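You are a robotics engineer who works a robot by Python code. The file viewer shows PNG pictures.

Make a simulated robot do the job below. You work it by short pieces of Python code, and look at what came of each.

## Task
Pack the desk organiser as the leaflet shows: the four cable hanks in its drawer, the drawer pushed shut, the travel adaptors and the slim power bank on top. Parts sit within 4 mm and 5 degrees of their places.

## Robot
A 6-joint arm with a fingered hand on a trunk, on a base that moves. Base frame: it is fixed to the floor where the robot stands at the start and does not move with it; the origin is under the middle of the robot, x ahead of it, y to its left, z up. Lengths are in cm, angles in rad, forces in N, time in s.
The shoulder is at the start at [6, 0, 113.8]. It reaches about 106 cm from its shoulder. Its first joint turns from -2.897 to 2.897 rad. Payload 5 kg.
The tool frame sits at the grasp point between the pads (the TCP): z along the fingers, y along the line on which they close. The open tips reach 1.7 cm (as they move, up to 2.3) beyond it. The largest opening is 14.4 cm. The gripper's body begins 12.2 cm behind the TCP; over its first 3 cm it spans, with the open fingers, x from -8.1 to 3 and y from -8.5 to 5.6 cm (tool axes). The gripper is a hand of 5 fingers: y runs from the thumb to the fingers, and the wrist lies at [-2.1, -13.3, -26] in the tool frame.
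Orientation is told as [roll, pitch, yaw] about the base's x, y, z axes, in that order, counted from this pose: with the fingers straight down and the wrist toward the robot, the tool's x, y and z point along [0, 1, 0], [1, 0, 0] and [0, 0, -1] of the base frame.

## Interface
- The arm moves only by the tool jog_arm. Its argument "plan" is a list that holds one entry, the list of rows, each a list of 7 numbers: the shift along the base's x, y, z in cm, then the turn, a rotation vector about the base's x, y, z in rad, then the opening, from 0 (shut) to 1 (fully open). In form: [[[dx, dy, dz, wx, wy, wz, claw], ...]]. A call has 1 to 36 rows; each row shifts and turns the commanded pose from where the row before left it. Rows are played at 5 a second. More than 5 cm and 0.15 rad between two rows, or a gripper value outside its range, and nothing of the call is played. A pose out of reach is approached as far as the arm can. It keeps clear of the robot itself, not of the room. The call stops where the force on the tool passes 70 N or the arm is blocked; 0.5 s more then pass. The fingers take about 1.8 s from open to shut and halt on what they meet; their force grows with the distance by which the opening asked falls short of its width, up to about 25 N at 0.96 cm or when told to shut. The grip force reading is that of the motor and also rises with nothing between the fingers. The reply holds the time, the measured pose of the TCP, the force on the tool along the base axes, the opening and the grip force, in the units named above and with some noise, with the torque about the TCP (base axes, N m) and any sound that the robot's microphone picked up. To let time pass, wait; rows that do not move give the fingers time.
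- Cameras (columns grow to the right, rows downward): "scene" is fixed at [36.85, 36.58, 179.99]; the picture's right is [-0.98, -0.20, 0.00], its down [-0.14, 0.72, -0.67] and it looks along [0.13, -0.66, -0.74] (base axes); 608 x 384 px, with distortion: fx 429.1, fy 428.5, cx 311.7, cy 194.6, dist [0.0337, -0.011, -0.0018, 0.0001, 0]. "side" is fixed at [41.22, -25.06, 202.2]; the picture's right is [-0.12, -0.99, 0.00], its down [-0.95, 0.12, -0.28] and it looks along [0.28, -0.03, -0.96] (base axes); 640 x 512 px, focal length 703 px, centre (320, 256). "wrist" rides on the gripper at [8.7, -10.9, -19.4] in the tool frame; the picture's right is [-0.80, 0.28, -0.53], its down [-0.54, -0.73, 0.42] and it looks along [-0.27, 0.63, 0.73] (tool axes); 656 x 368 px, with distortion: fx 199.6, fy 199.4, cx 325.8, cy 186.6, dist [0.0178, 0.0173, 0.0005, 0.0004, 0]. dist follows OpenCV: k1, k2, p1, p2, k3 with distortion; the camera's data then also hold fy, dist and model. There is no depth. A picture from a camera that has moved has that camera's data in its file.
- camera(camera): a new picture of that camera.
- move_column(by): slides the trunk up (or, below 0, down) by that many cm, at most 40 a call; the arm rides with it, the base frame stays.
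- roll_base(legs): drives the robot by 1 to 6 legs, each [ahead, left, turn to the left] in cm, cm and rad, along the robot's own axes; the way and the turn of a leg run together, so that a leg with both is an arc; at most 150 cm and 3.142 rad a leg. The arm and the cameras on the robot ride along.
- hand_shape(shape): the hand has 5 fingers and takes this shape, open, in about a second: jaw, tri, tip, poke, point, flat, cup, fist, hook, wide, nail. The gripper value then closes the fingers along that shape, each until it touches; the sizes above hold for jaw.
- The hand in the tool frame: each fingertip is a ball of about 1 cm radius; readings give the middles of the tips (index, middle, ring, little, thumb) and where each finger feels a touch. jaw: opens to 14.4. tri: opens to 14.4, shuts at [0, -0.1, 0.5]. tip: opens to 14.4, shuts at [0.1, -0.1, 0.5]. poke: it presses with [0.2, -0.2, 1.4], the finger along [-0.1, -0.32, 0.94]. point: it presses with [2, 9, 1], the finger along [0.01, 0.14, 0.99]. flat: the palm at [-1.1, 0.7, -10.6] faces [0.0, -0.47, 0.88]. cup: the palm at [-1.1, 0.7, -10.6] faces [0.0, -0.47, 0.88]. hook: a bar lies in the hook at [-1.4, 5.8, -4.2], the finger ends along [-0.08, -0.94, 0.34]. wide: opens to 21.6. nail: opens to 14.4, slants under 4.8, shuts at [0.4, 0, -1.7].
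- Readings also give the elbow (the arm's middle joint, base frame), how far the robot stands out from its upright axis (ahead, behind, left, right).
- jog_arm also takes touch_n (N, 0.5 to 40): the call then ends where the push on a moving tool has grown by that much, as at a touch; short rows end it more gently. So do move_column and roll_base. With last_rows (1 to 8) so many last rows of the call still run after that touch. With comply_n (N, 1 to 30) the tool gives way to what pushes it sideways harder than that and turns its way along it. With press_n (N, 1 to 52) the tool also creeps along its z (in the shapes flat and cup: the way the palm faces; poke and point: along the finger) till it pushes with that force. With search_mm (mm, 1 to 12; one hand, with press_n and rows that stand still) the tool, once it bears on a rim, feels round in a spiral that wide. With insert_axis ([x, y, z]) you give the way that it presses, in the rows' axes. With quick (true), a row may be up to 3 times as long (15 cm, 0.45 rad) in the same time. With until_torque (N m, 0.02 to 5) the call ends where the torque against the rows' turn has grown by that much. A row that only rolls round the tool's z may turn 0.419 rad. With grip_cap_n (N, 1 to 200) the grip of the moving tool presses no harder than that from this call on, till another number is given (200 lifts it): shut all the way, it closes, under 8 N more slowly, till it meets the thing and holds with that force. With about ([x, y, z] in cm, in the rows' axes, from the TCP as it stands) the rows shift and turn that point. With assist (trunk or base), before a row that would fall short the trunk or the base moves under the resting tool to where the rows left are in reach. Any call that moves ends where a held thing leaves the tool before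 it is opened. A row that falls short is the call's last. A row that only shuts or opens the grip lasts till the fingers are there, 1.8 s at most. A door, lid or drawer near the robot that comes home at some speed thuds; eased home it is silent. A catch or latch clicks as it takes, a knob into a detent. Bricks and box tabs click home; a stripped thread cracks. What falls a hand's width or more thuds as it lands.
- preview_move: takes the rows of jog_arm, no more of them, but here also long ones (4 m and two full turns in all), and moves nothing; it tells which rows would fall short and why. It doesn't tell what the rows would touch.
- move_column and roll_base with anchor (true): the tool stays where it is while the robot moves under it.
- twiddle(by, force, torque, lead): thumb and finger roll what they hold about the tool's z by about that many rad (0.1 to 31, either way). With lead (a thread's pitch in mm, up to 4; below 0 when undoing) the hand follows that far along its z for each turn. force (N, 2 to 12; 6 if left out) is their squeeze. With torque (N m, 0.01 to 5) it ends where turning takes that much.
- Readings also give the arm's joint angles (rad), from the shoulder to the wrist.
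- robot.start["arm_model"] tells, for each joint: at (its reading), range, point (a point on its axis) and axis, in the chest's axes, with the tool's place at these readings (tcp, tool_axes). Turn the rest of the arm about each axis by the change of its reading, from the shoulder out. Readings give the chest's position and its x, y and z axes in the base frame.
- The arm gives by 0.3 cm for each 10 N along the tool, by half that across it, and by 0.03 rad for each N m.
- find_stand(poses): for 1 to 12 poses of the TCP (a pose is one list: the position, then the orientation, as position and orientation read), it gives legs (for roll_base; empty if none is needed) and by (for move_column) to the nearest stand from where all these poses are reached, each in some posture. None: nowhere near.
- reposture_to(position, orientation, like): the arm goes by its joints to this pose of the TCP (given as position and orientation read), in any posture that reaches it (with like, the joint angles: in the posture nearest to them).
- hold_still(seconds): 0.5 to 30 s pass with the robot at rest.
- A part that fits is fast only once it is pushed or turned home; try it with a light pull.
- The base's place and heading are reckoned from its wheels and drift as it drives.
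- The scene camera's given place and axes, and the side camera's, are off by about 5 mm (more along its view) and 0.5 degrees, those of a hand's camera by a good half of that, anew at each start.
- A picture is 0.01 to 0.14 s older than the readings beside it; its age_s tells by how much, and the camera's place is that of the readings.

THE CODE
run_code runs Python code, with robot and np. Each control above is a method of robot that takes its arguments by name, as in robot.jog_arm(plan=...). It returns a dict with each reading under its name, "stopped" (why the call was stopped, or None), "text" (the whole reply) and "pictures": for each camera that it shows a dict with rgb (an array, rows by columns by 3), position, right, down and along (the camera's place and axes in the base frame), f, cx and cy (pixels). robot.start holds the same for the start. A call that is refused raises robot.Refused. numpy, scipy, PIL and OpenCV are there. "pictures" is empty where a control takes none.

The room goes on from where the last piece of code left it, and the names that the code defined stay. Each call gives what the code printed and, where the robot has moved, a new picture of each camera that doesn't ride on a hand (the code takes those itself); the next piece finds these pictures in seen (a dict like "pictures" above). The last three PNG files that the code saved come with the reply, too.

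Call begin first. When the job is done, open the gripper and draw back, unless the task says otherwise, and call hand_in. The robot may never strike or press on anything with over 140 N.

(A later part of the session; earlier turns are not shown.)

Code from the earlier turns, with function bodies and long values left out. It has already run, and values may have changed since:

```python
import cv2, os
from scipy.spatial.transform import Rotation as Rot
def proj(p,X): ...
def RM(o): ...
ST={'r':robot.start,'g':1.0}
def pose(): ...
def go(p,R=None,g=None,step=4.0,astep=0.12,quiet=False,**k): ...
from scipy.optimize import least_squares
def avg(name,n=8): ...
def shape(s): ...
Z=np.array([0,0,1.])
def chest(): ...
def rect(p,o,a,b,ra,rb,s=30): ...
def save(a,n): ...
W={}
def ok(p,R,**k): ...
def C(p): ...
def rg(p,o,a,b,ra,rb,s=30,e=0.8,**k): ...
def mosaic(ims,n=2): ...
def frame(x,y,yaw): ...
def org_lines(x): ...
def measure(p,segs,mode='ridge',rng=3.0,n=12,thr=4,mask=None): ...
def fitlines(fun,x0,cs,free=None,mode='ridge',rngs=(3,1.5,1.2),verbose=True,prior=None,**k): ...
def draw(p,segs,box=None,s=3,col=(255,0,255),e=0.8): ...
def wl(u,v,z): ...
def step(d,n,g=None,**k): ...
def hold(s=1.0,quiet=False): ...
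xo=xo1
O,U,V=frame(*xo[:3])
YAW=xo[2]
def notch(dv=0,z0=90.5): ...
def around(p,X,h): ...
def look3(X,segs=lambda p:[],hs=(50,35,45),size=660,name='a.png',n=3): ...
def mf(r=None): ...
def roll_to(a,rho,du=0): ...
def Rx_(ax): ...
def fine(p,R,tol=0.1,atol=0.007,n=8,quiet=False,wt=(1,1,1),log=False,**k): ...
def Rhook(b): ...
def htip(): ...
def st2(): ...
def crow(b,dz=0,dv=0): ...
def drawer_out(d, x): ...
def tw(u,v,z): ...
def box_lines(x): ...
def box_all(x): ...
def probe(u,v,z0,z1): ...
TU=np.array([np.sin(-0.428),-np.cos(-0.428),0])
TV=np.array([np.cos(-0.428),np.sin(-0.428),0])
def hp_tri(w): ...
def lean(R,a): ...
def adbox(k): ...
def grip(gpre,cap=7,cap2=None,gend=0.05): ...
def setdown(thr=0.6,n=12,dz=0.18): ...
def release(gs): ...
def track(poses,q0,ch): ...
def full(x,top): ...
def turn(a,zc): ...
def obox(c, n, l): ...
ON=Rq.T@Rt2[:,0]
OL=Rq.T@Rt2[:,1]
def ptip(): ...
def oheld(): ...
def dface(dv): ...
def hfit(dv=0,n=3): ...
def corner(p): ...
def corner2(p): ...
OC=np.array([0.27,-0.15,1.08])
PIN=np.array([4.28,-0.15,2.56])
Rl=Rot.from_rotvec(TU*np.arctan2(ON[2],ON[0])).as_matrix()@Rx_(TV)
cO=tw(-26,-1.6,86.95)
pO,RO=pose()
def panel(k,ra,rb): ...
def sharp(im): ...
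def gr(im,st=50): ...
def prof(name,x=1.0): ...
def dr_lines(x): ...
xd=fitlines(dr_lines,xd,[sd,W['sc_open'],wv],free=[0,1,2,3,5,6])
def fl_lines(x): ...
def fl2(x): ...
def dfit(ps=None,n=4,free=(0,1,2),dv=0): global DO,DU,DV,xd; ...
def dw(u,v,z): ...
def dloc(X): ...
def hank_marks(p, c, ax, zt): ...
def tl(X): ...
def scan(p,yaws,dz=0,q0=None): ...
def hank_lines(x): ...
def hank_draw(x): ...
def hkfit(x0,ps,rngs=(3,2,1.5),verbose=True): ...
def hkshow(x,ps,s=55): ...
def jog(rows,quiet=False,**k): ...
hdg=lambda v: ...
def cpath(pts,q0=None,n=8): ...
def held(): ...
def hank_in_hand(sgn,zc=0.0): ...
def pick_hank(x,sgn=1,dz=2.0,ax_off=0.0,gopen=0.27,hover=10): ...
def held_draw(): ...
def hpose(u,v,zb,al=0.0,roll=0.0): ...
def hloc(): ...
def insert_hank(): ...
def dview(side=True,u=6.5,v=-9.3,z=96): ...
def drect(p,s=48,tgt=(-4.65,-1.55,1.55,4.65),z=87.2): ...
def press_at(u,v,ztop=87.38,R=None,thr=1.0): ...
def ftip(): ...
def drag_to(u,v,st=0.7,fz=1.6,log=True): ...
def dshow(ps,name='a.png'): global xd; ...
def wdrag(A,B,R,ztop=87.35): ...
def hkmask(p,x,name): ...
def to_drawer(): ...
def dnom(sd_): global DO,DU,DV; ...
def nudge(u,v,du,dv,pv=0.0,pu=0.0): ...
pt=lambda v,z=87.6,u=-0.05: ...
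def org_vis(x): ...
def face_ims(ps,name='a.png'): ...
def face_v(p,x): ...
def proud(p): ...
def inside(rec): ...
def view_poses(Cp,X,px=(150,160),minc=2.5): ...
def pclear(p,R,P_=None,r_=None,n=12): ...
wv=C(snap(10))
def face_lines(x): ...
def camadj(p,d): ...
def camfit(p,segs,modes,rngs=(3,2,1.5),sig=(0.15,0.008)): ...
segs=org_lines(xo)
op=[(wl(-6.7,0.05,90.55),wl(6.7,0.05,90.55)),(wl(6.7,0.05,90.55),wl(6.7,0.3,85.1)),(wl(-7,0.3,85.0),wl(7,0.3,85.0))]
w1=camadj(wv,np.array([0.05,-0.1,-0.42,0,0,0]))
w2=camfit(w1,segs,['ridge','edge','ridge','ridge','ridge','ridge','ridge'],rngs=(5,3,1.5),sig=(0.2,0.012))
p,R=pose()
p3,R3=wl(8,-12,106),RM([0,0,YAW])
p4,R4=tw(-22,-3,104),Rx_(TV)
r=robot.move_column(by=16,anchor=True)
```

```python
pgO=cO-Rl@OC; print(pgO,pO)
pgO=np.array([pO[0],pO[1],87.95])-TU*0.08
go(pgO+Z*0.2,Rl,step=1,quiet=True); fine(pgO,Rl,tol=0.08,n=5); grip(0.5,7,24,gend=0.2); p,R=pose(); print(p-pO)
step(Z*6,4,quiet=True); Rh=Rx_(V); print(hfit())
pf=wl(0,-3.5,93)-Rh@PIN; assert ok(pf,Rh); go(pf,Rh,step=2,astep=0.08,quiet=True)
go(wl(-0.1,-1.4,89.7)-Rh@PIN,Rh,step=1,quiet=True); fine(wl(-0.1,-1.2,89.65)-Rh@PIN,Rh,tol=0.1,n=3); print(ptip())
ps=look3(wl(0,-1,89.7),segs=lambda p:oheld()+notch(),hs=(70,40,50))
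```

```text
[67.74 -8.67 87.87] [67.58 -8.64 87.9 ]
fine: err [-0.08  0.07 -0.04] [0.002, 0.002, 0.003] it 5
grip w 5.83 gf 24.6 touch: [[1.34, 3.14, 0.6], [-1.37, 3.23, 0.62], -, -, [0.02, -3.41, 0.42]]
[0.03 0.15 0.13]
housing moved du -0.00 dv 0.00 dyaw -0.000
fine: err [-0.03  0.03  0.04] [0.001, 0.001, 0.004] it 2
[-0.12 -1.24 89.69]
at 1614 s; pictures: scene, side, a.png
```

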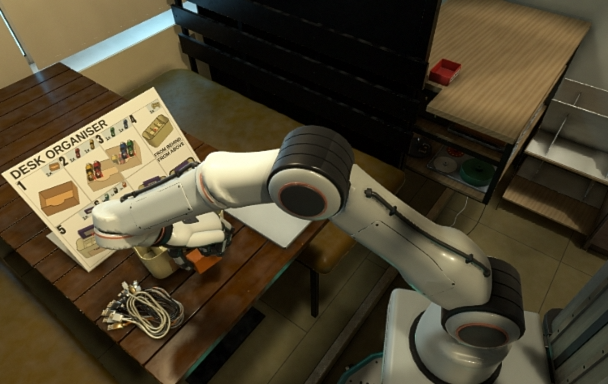

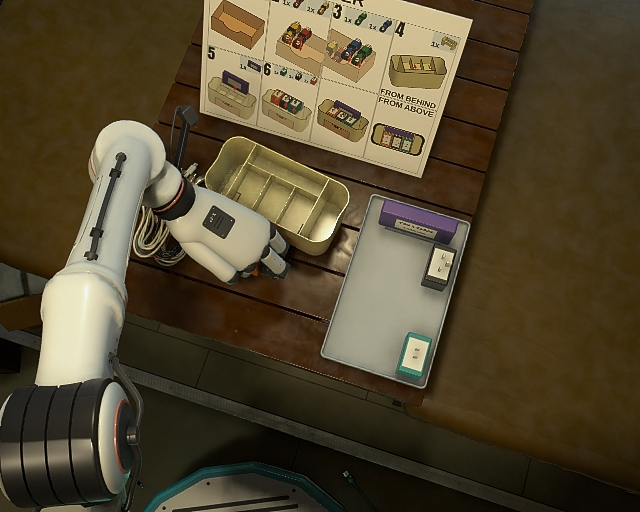

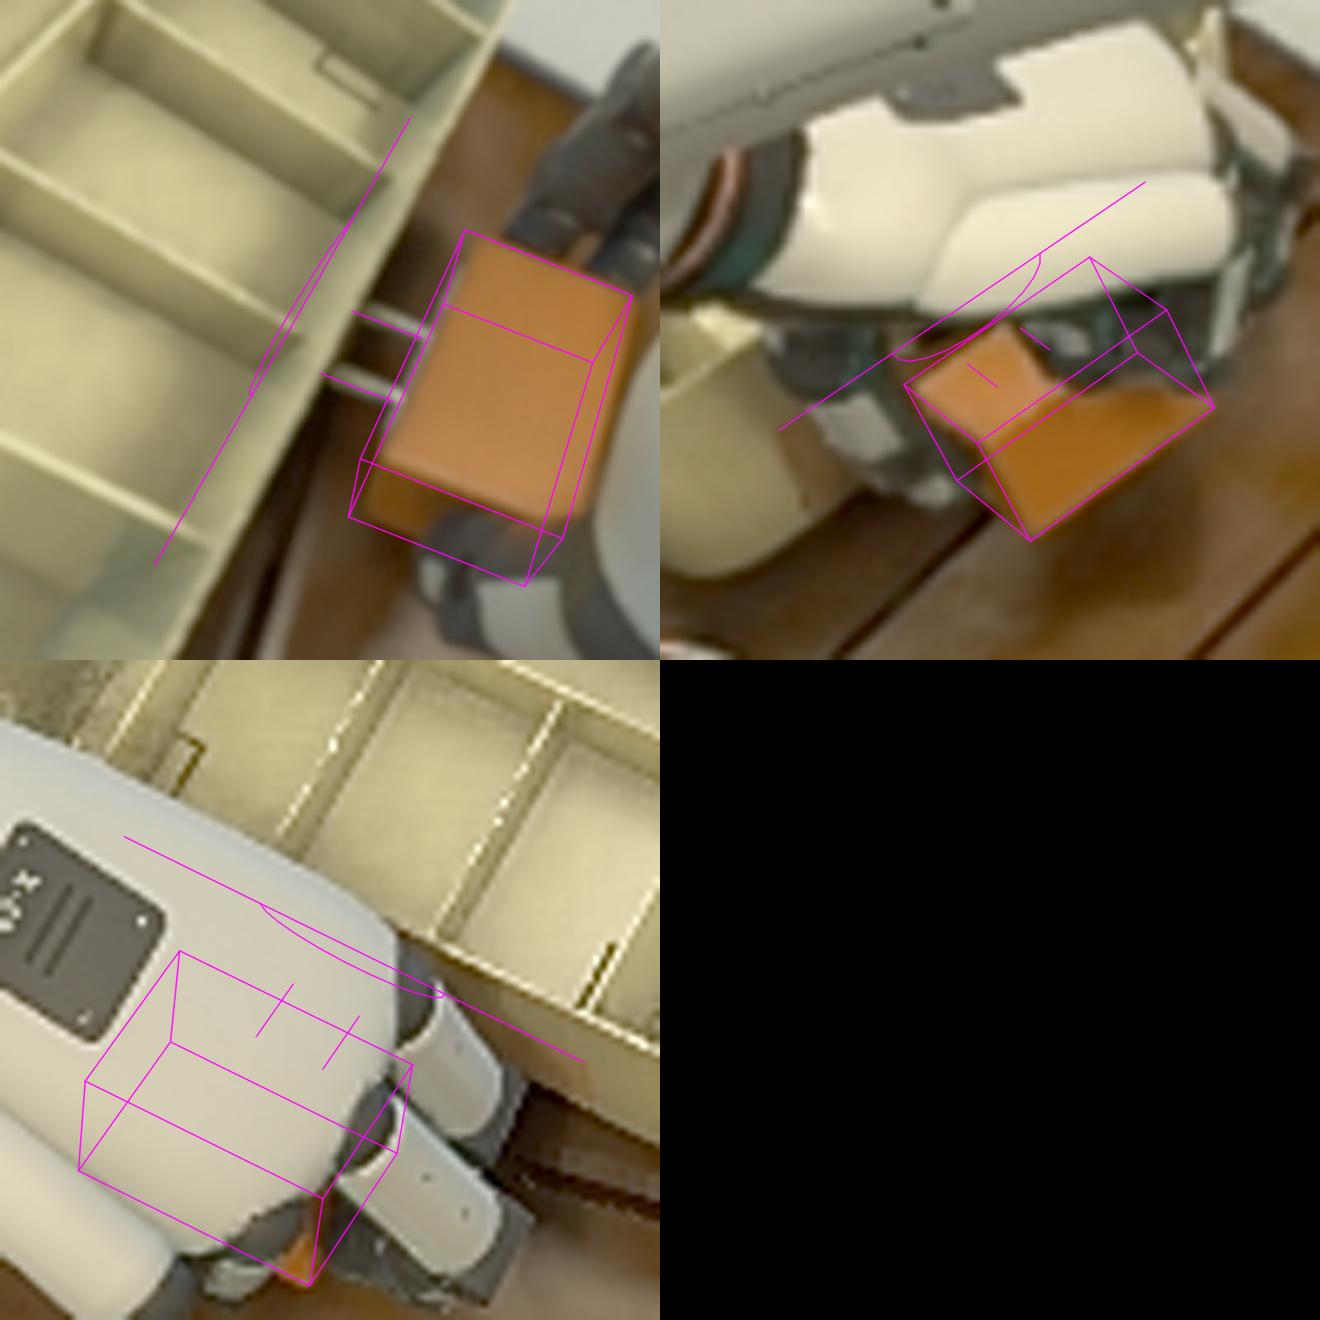

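```python
go(wl(-0.1,1.0,89.7)-Rh@PIN,Rh,step=0.25,quiet=True); fine(wl(-0.1,1.25,89.65)-Rh@PIN,Rh,tol=0.1,n=3); hold(2,True); F0=mf(); print(ptip(),F0,hfit())
for i in range(9):
    step(-Z*0.14,1,quiet=True); hold(0.6,True)
    if (mf()-F0)[2]>0.9: break
print(ptip(),mf()-F0,hfit())
step(-V*0.5,3,quiet=True); hold(0.6,True); print(ptip(),mf()-F0,hfit(),proud(C(avg('side',4))))
t=ptip(); step(Z*0.5,2,quiet=True); PC=np.array(PIN)-0.85*np.array(ON); Pc=wl(-0.1,0.28,t[2]+0.33)
fine(Pc+Z*0.4-Rh@PC,Rh,tol=0.12,n=3); print(ptip(),hfit())
ims=[];ims2=[]
for lam in (0.08,0.16,0.22,0.27,0.32):
    R=Rot.from_rotvec(-U*lam).as_matrix()@Rh
    go(Pc-R@PC,R,astep=0.02,step=0.3,quiet=True); hold(1,True)
    print(lam,hfit(),ptip(),(mf()-F0).round(1)); ims.append(corner(C(avg('scene',4))))
save(mosaic(ims,3),'a.png')
```

```text
fine: err [ 0.02  0.01 -0.04] [0.003, -0.001, -0.006] it 3
[-0.09  1.26 89.61] [ 0.1   0.08 -0.89] housing moved du 0.01 dv 0.01 dyaw 0.000
[-0.15  1.35 88.93] [0.19 0.11 1.52] housing moved du -0.01 dv 0.01 dyaw -0.001
[-0.02  0.82 88.88] [0.24 0.77 1.33] housing moved du -0.01 dv 0.01 dyaw -0.001 ([np.float64(0.06), np.float64(0.3)], np.float64(0.16))
fine: err [-0.03  0.13 -0.03] [0.002, 0.001, 0.002] it 3
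[-0.2   0.97 89.28] housing moved du 0.01 dv -0.01 dyaw 0.001
0.08 housing moved du -0.00 dv 0.07 dyaw 0.001 [ 0.    1.05 88.76] [-0. -0.  0.]
0.16 housing moved du 0.07 dv 0.17 dyaw 0.015 [-0.15  0.75 89.08] [-0.1 -0.4  0.5]
0.22 housing moved du 0.02 dv 0.22 dyaw 0.019 [-0.12  0.7  88.76] [ 0.7 -1.   4.5]
0.27 housing moved du -0.01 dv 0.17 dyaw 0.020 [-0.09  0.36 88.65] [-0.1 -1.6  4.6]
0.32 housing moved du 0.01 dv 0.26 dyaw 0.024 [-0.27  0.13 88.6 ] [ 0.6 -0.7  2.8]
at 1641 s; pictures: scene, side, a.png
```

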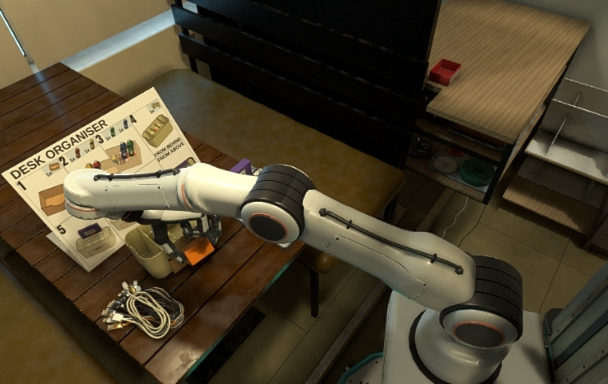

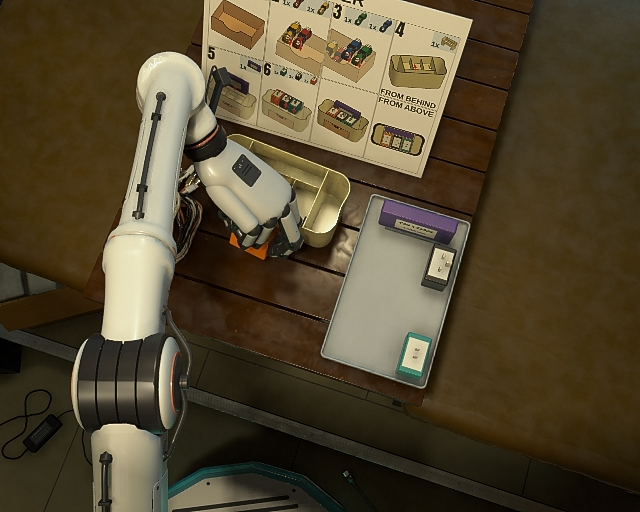

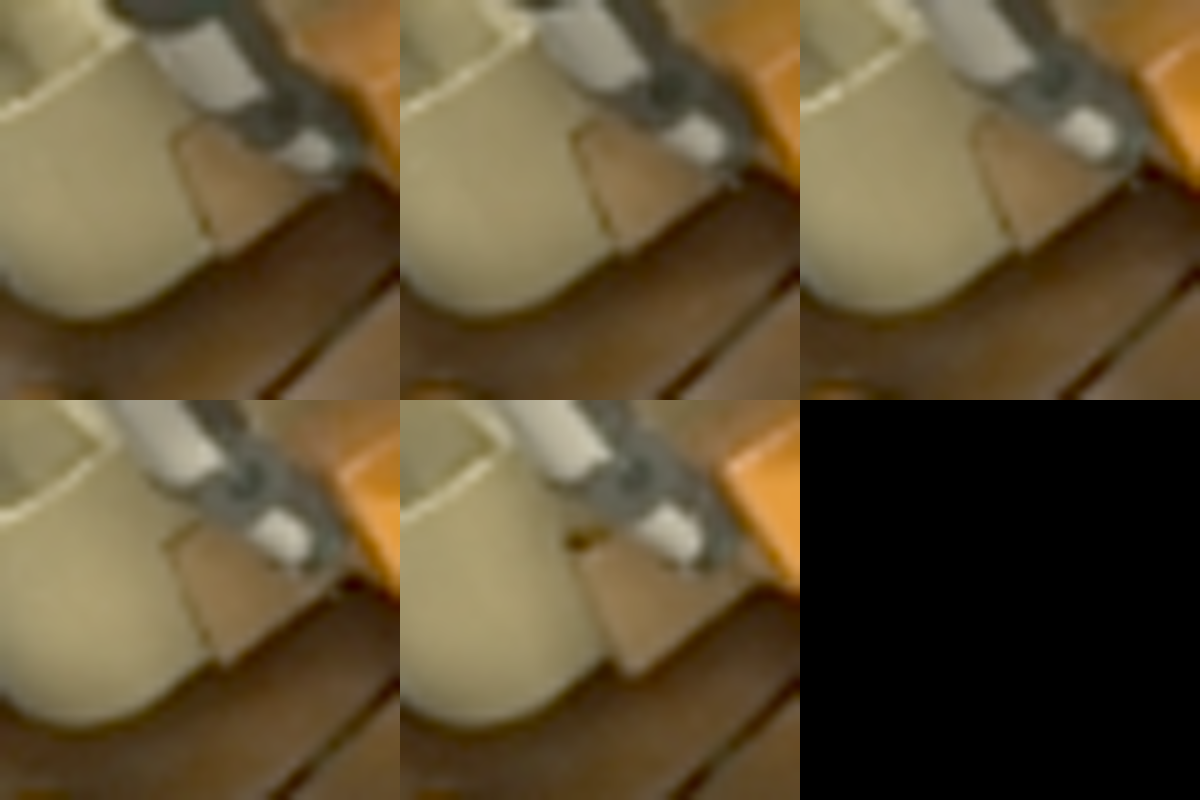

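```python
print(xo[:3]); R=Rot.from_rotvec(-U*0.33).as_matrix()@Rx_(V); t=ptip()
go(wl(t[0]+0.05,t[1]-0.6,88.66)-R@PIN,R,astep=0.02,step=0.2,quiet=True); hold(0.6,True); print(hfit(),ptip(),(mf()-F0).round(1))
for i in range(14):
    t=ptip()
    if t[1]<-7.3: break
    d=-V*min(0.7,t[1]+7.5)+U*np.clip(-0.1-t[0],-0.1,0.1)*0.5+Z*np.clip(88.62-t[2],-0.1,0.1)*0.5
    step(d,3,quiet=True); hold(0.5,True); xa=np.array(xo).copy(); s=hfit(); print(s,ptip(),(mf()-F0).round(1))
    if np.linalg.norm(xo[:2]-xa[:2])>0.25: break
ps=look3(wl(0,-4,89),hs=(110,55,80),name='b.png')
```

```text
[ 81.02 -20.48  -0.51]
housing moved du -0.02 dv -0.00 dyaw -0.002 [-0.25 -0.56 88.68] [-0.2  0.4  0.7]
housing moved du -0.00 dv 0.01 dyaw -0.001 [ 0.01 -1.17 88.52] [-0.3  0.4  1. ]
housing moved du -0.00 dv 0.01 dyaw -0.000 [-0.25 -1.85 88.61] [-0.1  0.3  0.6]
housing moved du 0.00 dv -0.00 dyaw 0.001 [-0.18 -2.66 88.72] [-0.1 -0.2  0.8]
housing moved du 0.00 dv -0.01 dyaw 0.001 [-0.07 -3.28 88.55] [-0.2 -0.4 -0.1]
housing moved du -0.00 dv 0.01 dyaw -0.001 [-0.11 -4.07 88.65] [ 0.  -0.1  0.5]
housing moved du -0.01 dv -0.01 dyaw -0.001 [-0.11 -4.81 88.64] [-0.1 -0.1 -0.1]
housing moved du 0.00 dv 0.01 dyaw -0.000 [-0.09 -5.41 88.71] [-0.2  0.3  0.4]
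housing moved du -0.00 dv -0.00 dyaw -0.000 [-0.11 -6.26 88.63] [-0.3 -0.4  0.3]
housing moved du 0.00 dv -0.00 dyaw 0.001 [ 0.12 -6.8  88.5 ] [-0.1 -0.2  0.3]
housing moved du -0.01 dv 0.01 dyaw -0.001 [-0.06 -7.6  88.64] [-0.  0.  0.]
at 1658 s; pictures: scene, side, b.png
```

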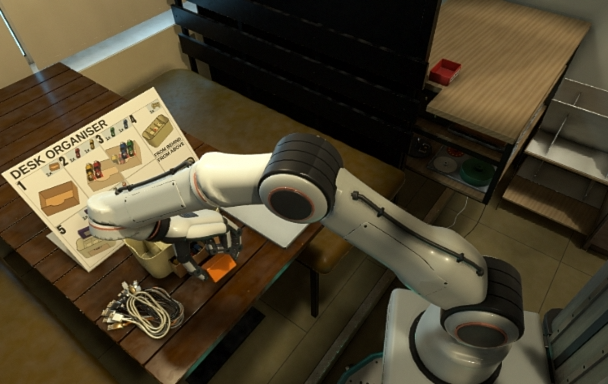

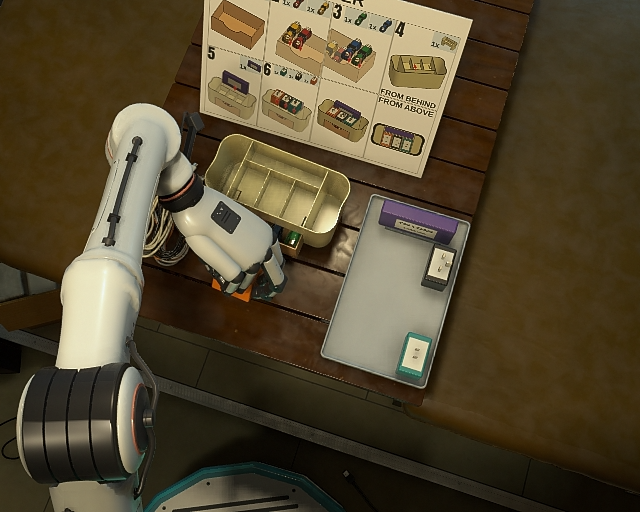

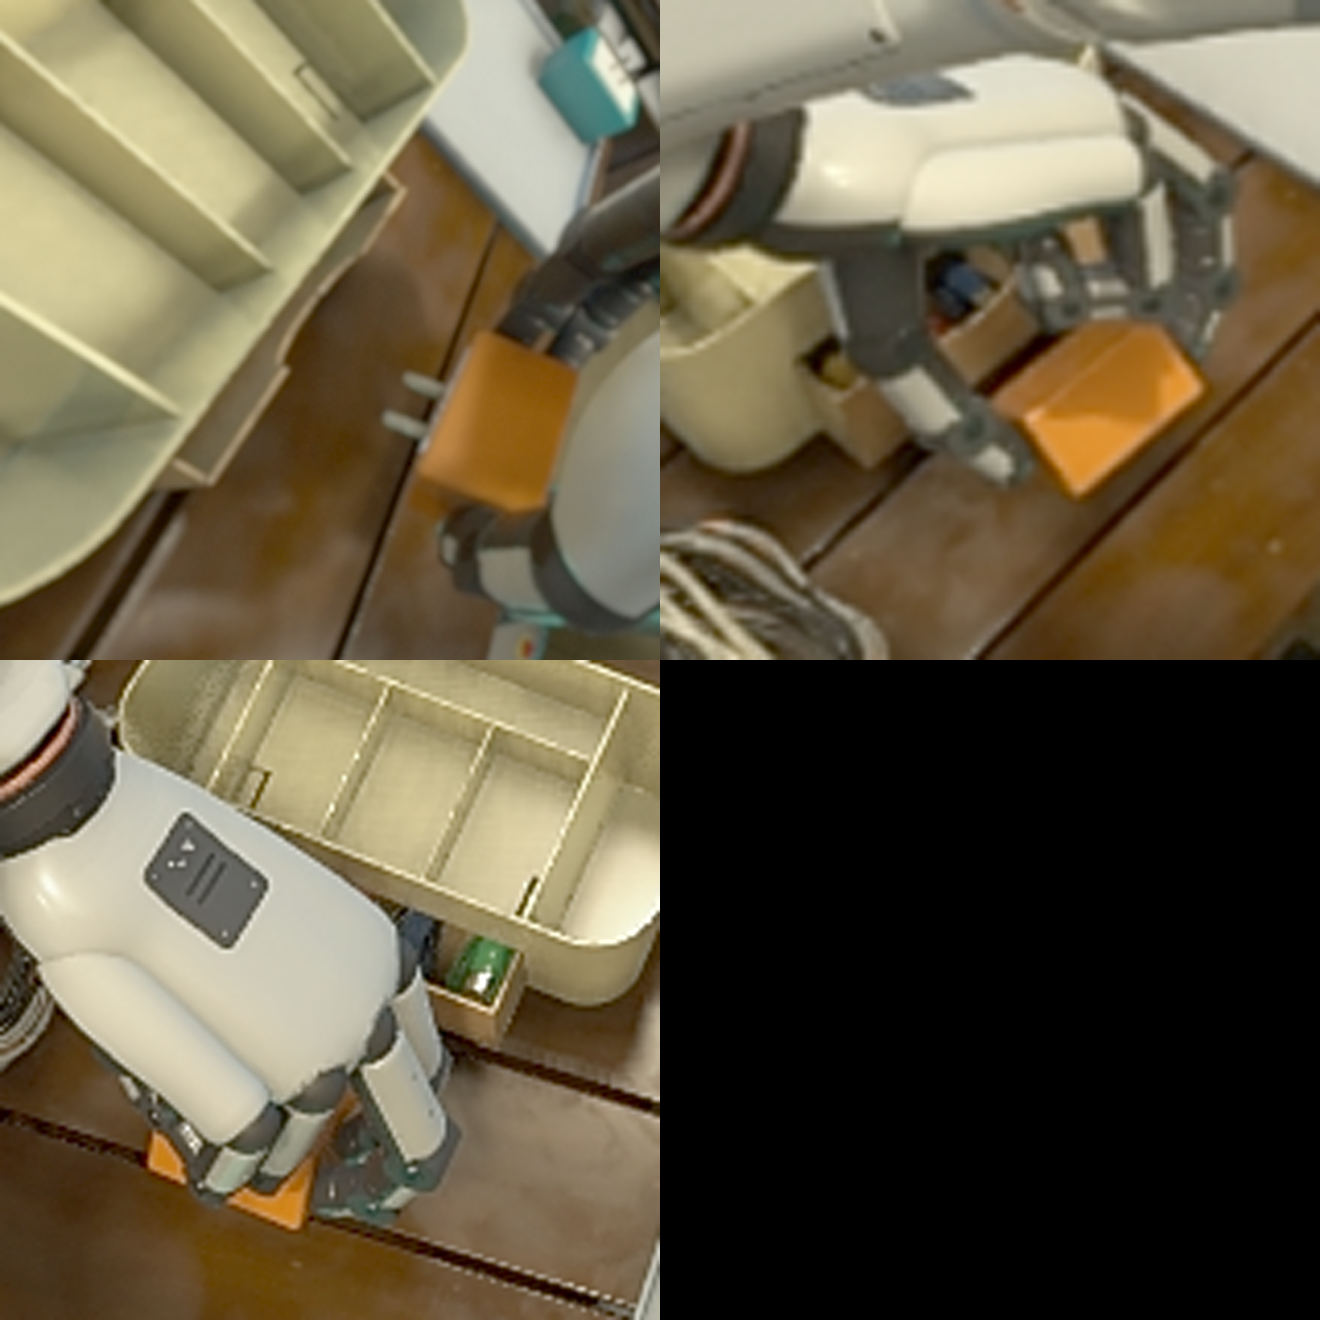

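```python
R=pose()[1]; step(Z*2.2,3,quiet=True); go(wl(-0.1,-2.0,90.6)-R@PIN,R,step=1,quiet=True); go(wl(-0.1,-2.0,88.6)-R@PIN,R,step=0.4,quiet=True)
fine(wl(-0.1,-2.1,88.35)-R@PIN,R,tol=0.12,n=3); hold(0.6,True); print(ptip(),(mf()-F0).round(1),hfit())
for i in range(12):
    t=ptip()
    if t[1]<-7.05: break
    d=-V*min(0.7,t[1]+7.2)+U*np.clip(-0.1-t[0],-0.1,0.1)*0.5+Z*np.clip(88.25-t[2],-0.1,0.1)*0.5
    step(d,3,quiet=True); hold(0.5,True); xa=np.array(xo).copy(); s=hfit(); print(s,ptip(),(mf()-F0).round(1))
    if np.linalg.norm(xo[:2]-xa[:2])>0.25: break
ps=look3(wl(0,-4,89),hs=(110,55,80),name='b.png')
```

```text
fine: err [ 0.07  0.   -0.05] [0.0, 0.0, 0.0] it 3
[-0.13 -2.03 88.3 ] [0.1 0.8 0.8] housing moved du 0.02 dv -0.01 dyaw 0.002
housing moved du 0.00 dv 0.00 dyaw 0.000 [-0.14 -2.72 88.32] [0.3 1.  2.3]
housing moved du -0.00 dv 0.00 dyaw -0.000 [-0.08 -3.42 88.26] [0.3 0.6 2.4]
housing moved du -0.00 dv -0.01 dyaw 0.000 [-0.15 -4.15 88.33] [0.2 0.9 2.4]
housing moved du -0.01 dv 0.00 dyaw -0.001 [ 0.03 -4.86 88.25] [0.1 0.8 2.1]
housing moved du 0.00 dv 0.00 dyaw 0.001 [-0.14 -5.59 88.24] [0.4 0.7 1.8]
housing moved du -0.00 dv -0.00 dyaw 0.000 [-0.02 -6.18 88.41] [-0.1  0.6  2. ]
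housing moved du -0.01 dv 0.00 dyaw -0.001 [-0.19 -7.01 88.14] [-0.1  1.   2.9]
housing moved du 0.00 dv -0.00 dyaw 0.000 [-0.14 -7.1  88.23] [-0.1  0.8  1.7]
at 1677 s; pictures: scene, side, b.png
```

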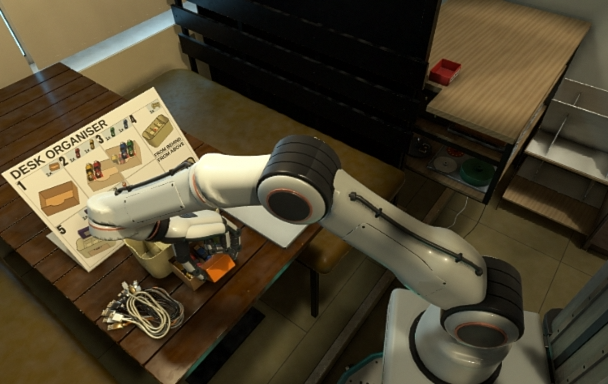

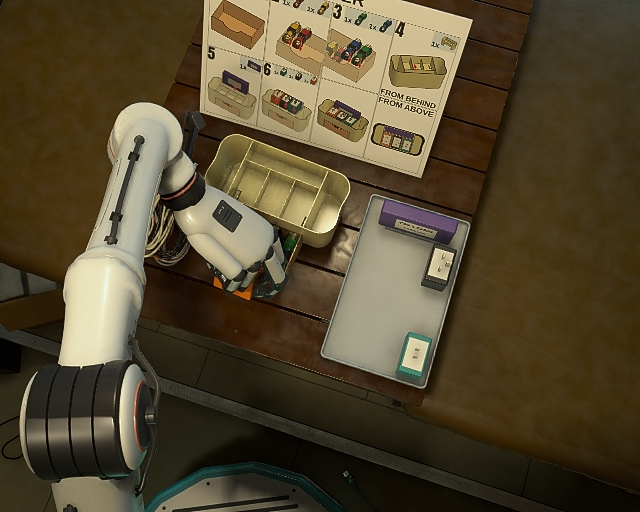

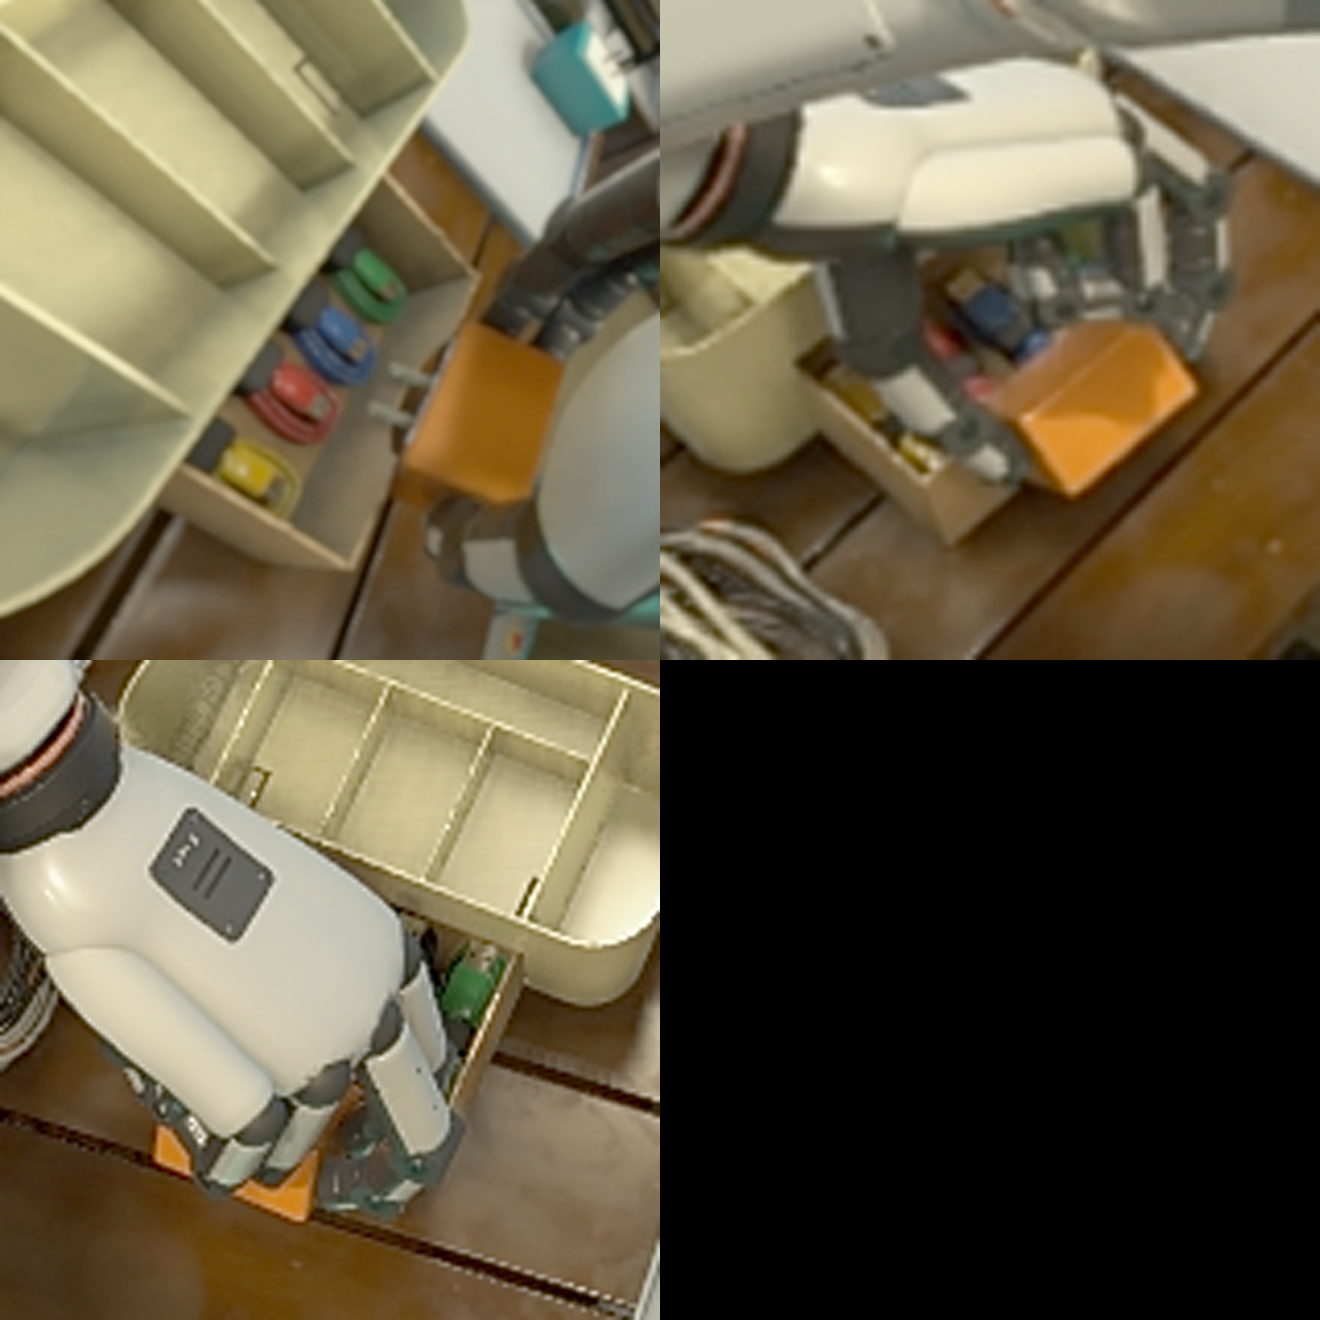

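```python
step(Z*0.8+V*0.1,3,quiet=True); step(Z*4,4,quiet=True); go(pose()[0]+Z*3,Rx_(V),step=1.5,astep=0.06,quiet=True)
def lay_orange():
    global pO,RO
    pl=cO-Rl@OC
    assert ok(pl+Z*7,Rl); go(pl+Z*9,Rl,step=2.5,astep=0.08,quiet=True); go(pl+Z*0.9,Rl,step=1.5,quiet=True); fine(pl+Z*0.6,Rl,tol=0.15,n=3); setdown()
    step(Z*0.1,1,quiet=True); pO,RO=pose(); release([0.42,0.5,0.58]); step(Z*9,6,quiet=True)
lay_orange(); go(tw(-24,-3,103),Rx_(TV),step=2.5,astep=0.08,quiet=True); shape('point')
c=wl(-0.05,-3.1,0); xd[:3]=[c[0],c[1],YAW]; DO,DU,DV=frame(*xd[:3])
ps=dview(u=8); dshow(ps)
```

```text
fine: err [-0.02 -0.07 -0.03] [-0.003, -0.003, -0.002] it 2
down at [67.71 -8.73 87.83] F0 -0.57 F [-0.66 -0.43  2.88] 3
released 8.26 None
drawer u -0.09 front v -8.34 yaw 0.010
side drawer u -0.07 front v -8.29 yaw 0.007
wrist drawer u -0.18 front v -8.35 yaw 0.010
at 1705 s; pictures: scene, side, a.png
```

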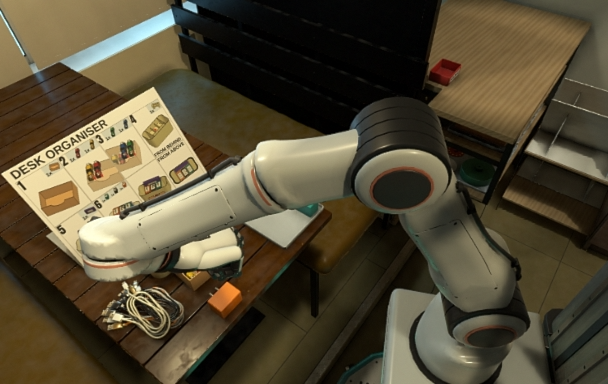

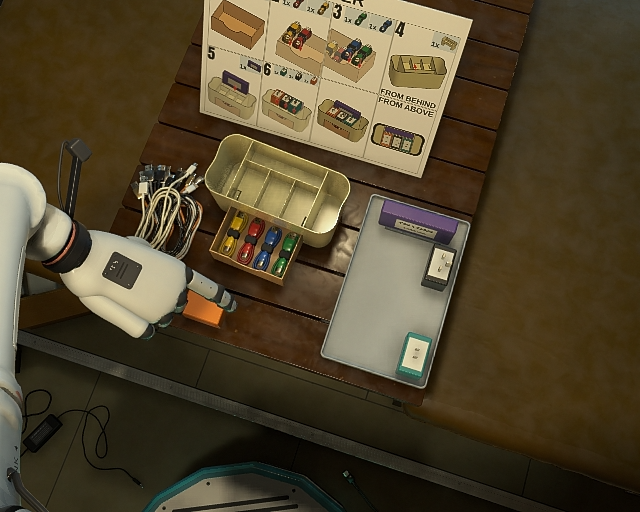

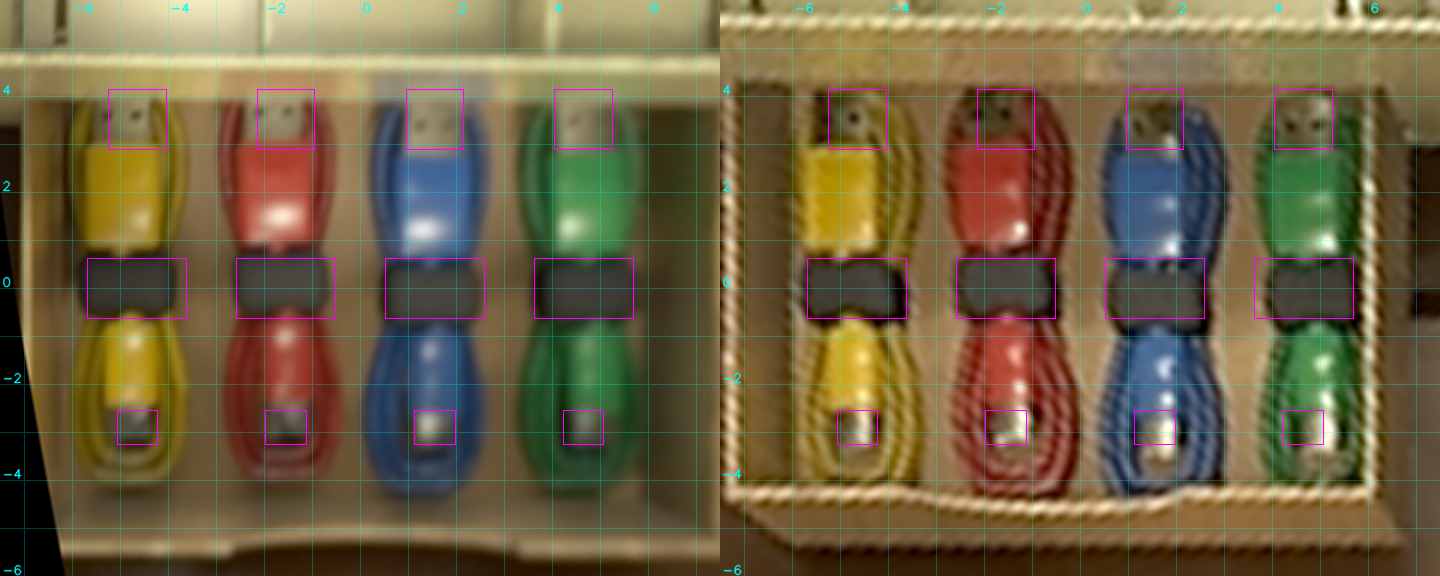

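```python
dnom(ps[1])
nudge(-4.83,0.03,0.23,-0.06); nudge(-1.66,0.08,0.13,-0.12); nudge(4.74,0.0,-0.14,-0.03)
step(Z*7.5-DV*1,3,quiet=True); ps=dview(u=8); dshow(ps)
```

```text
press [-4.72  0.02 88.27] 1.96 touch: [[1.97, 8.9, 0.93], -, -, -, -]
dragged [ 0.26 -0.1  -0.13]
press [-1.51  0.16 88.2 ] 2.06 touch: [[2.04, 8.95, 0.79], -, -, -, -]
dragged [ 0.15 -0.19 -0.  ]
press [ 4.8  -0.03 88.07] 2.12 touch: [[2.06, 8.85, 0.75], -, -, -, -]
dragged [-0.17 -0.06  0.11]
drawer u -0.15 front v -8.31 yaw 0.010
side drawer u -0.05 front v -8.34 yaw 0.009
wrist drawer u -0.19 front v -8.31 yaw 0.012
at 1758 s; pictures: scene, side, a.png
```

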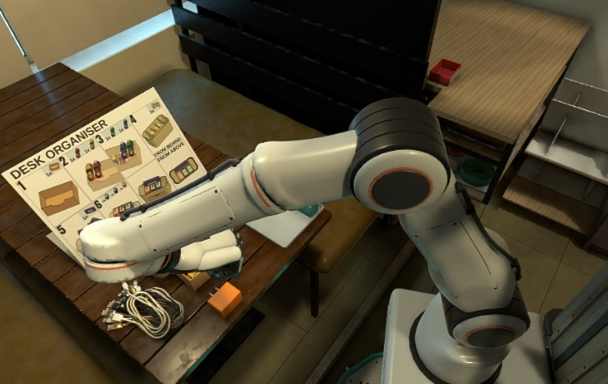

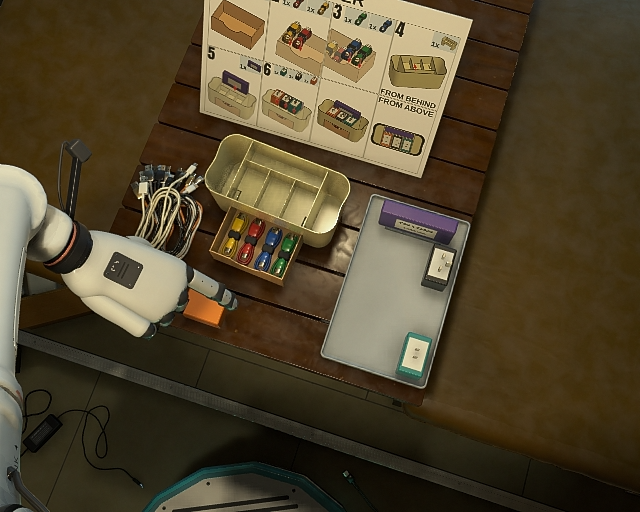

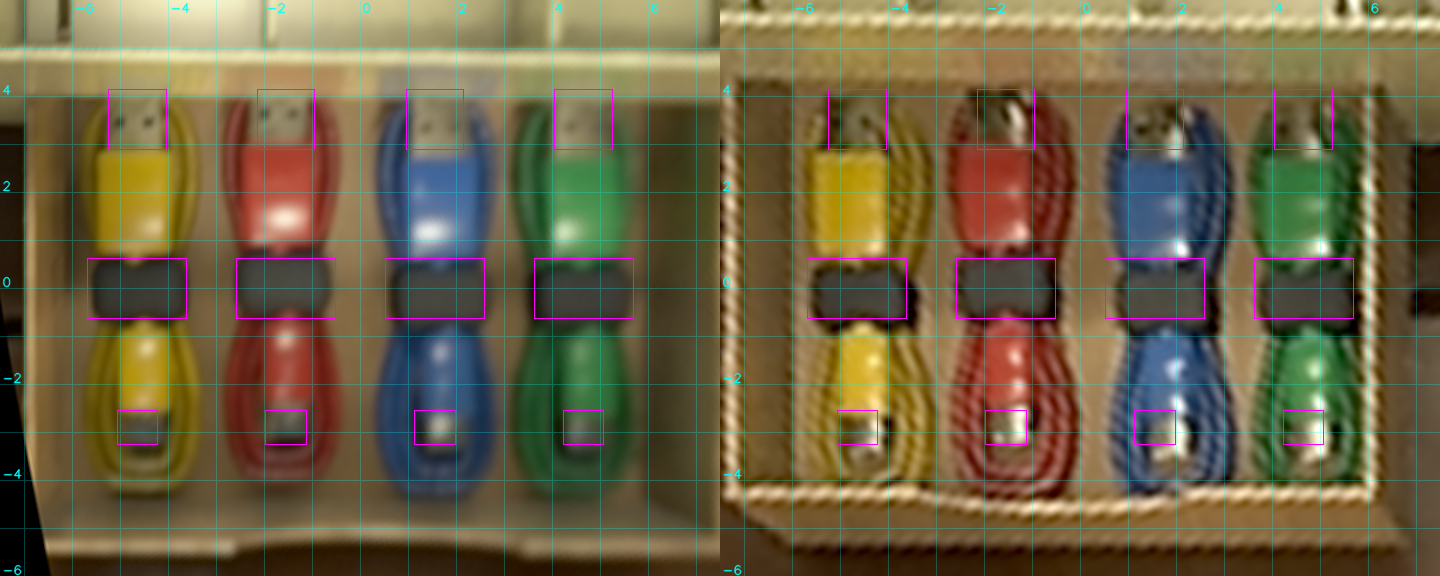

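```python
def dr_img(p):
    x=fitlines(dr_lines,xd,[p],free=[0,1,2],rngs=(3,2,1.5),verbose=False); o,U_,V_=frame(*x[:3])
    return rect(p,o+87.0*Z,U_,V_,(-7,7),(-5,5),30).astype(np.float32)
def shifts(ref,im,us=(-4.65,-1.55,1.55,4.65)):
    out=[]
    for u in us:
        x0=int((u-1.0+7)*30); t=ref[45:255,x0:x0+66]; s=im[45-15:255+15,x0-15:x0+66+15]
        m=cv2.matchTemplate(s,t,cv2.TM_CCOEFF_NORMED); j,i=np.unravel_index(m.argmax(),m.shape); out.append((round((i-15)/30,2),round(-(j-15)/30,2)))
    return out
REF=dr_img(W['packed'][1]); print('vs first packing',shifts(REF,dr_img(ps[1])))
for i in range(3):
    hold(20,True); print(shifts(REF,dr_img(C(avg('side',8)))))
```

```text
vs first packing [(np.float64(0.23), np.float64(-0.5)), (np.float64(0.03), np.float64(-0.47)), (np.float64(0.37), np.float64(-0.33)), (np.float64(0.03), np.float64(-0.23))]
[(np.float64(0.23), np.float64(-0.5)), (np.float64(0.03), np.float64(-0.47)), (np.float64(0.37), np.float64(-0.33)), (np.float64(0.03), np.float64(-0.23))]
[(np.float64(0.23), np.float64(-0.5)), (np.float64(0.03), np.float64(-0.47)), (np.float64(0.37), np.float64(-0.33)), (np.float64(0.03), np.float64(-0.23))]
[(np.float64(0.23), np.float64(-0.5)), (np.float64(0.03), np.float64(-0.47)), (np.float64(0.37), np.float64(-0.33)), (np.float64(0.03), np.float64(-0.23))]
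at 1818 s; pictures: scene, side
```

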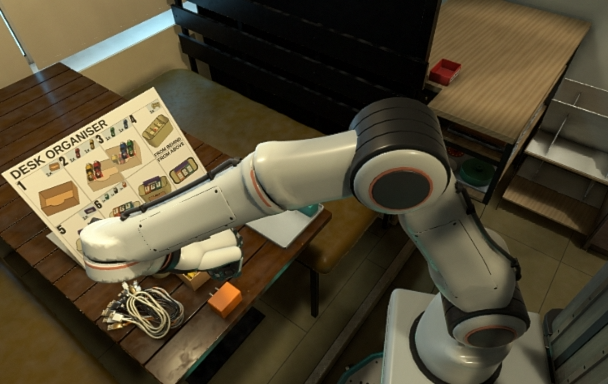

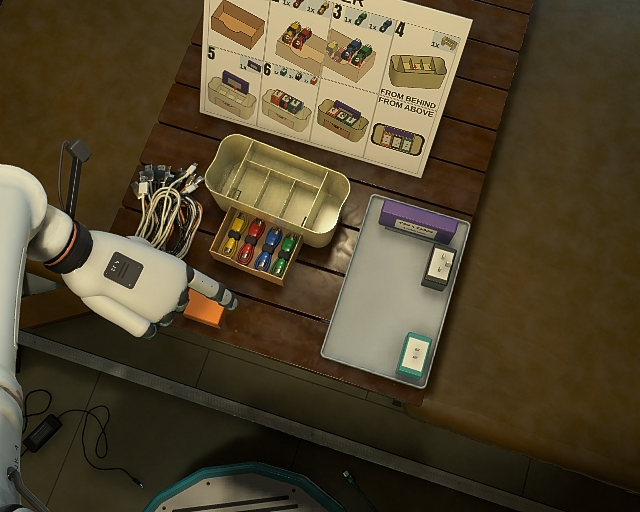

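```python
dnom(ps[1]); nudge(1.76,-0.1,-0.22,0.04)
step(Z*7.5-DV*1,3,quiet=True); ps=dview(u=8); dshow(ps)
```

```text
press [ 1.85 -0.1  88.06] 1.99 touch: [[2.07, 9.14, 0.8], -, -, -, -]
dragged [-0.21  0.1   0.1 ]
drawer u -0.04 front v -8.43 yaw 0.012
side drawer u -0.01 front v -8.33 yaw 0.009
wrist drawer u -0.05 front v -8.45 yaw 0.011
at 1840 s; pictures: scene, side, a.png
```

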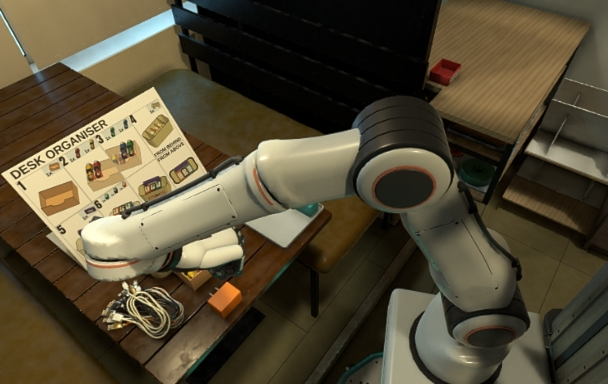

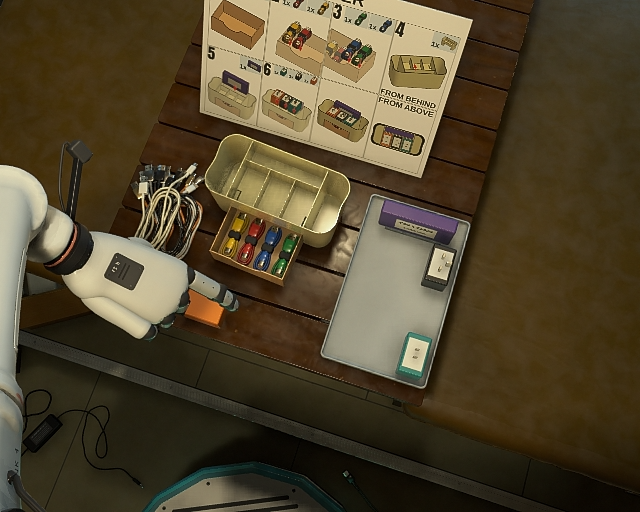

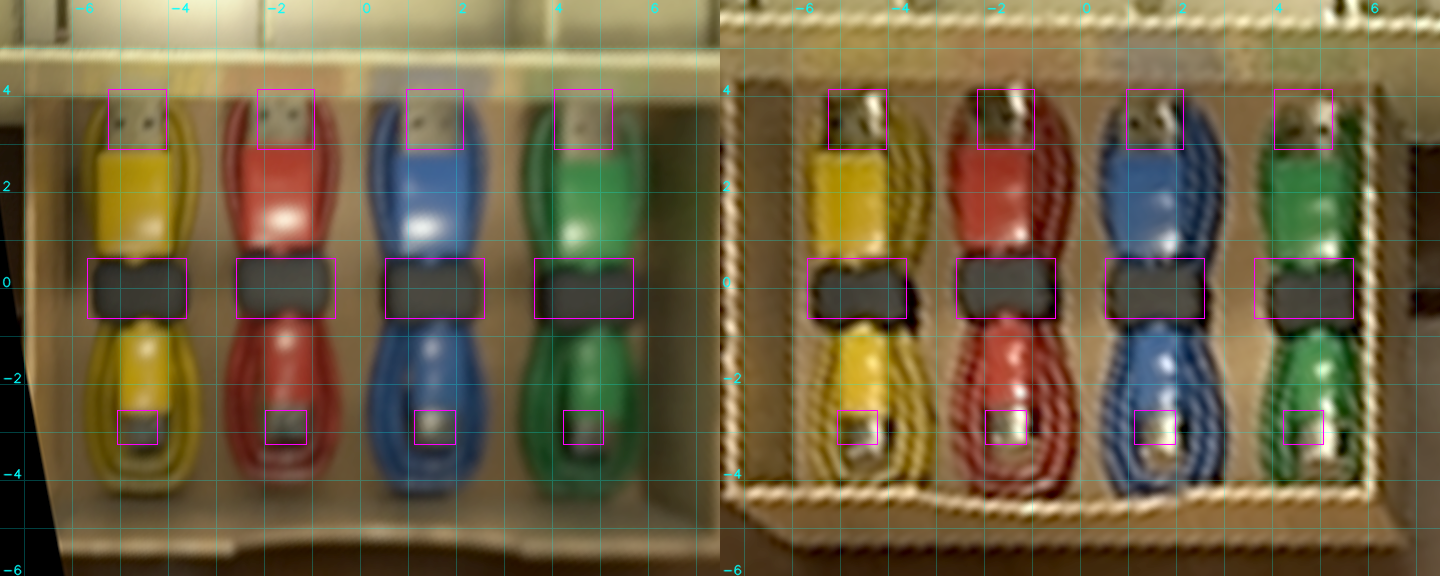

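```python
dnom(ps[1]); nudge(4.8,-0.1,-0.2,0.04)
step(Z*7.5-DV*1,3,quiet=True); ps=dview(u=8); dshow(ps)
```

```text
press [ 4.73 -0.03 88.17] 2.52 touch: [[1.98, 9.19, 0.82], -, -, -, -]
dragged [-0.13  0.02  0.06]
drawer u 0.17 front v -8.41 yaw 0.014
side drawer u 0.18 front v -8.31 yaw 0.010
wrist drawer u 0.01 front v -8.42 yaw 0.014
at 1863 s; pictures: scene, side, a.png
```

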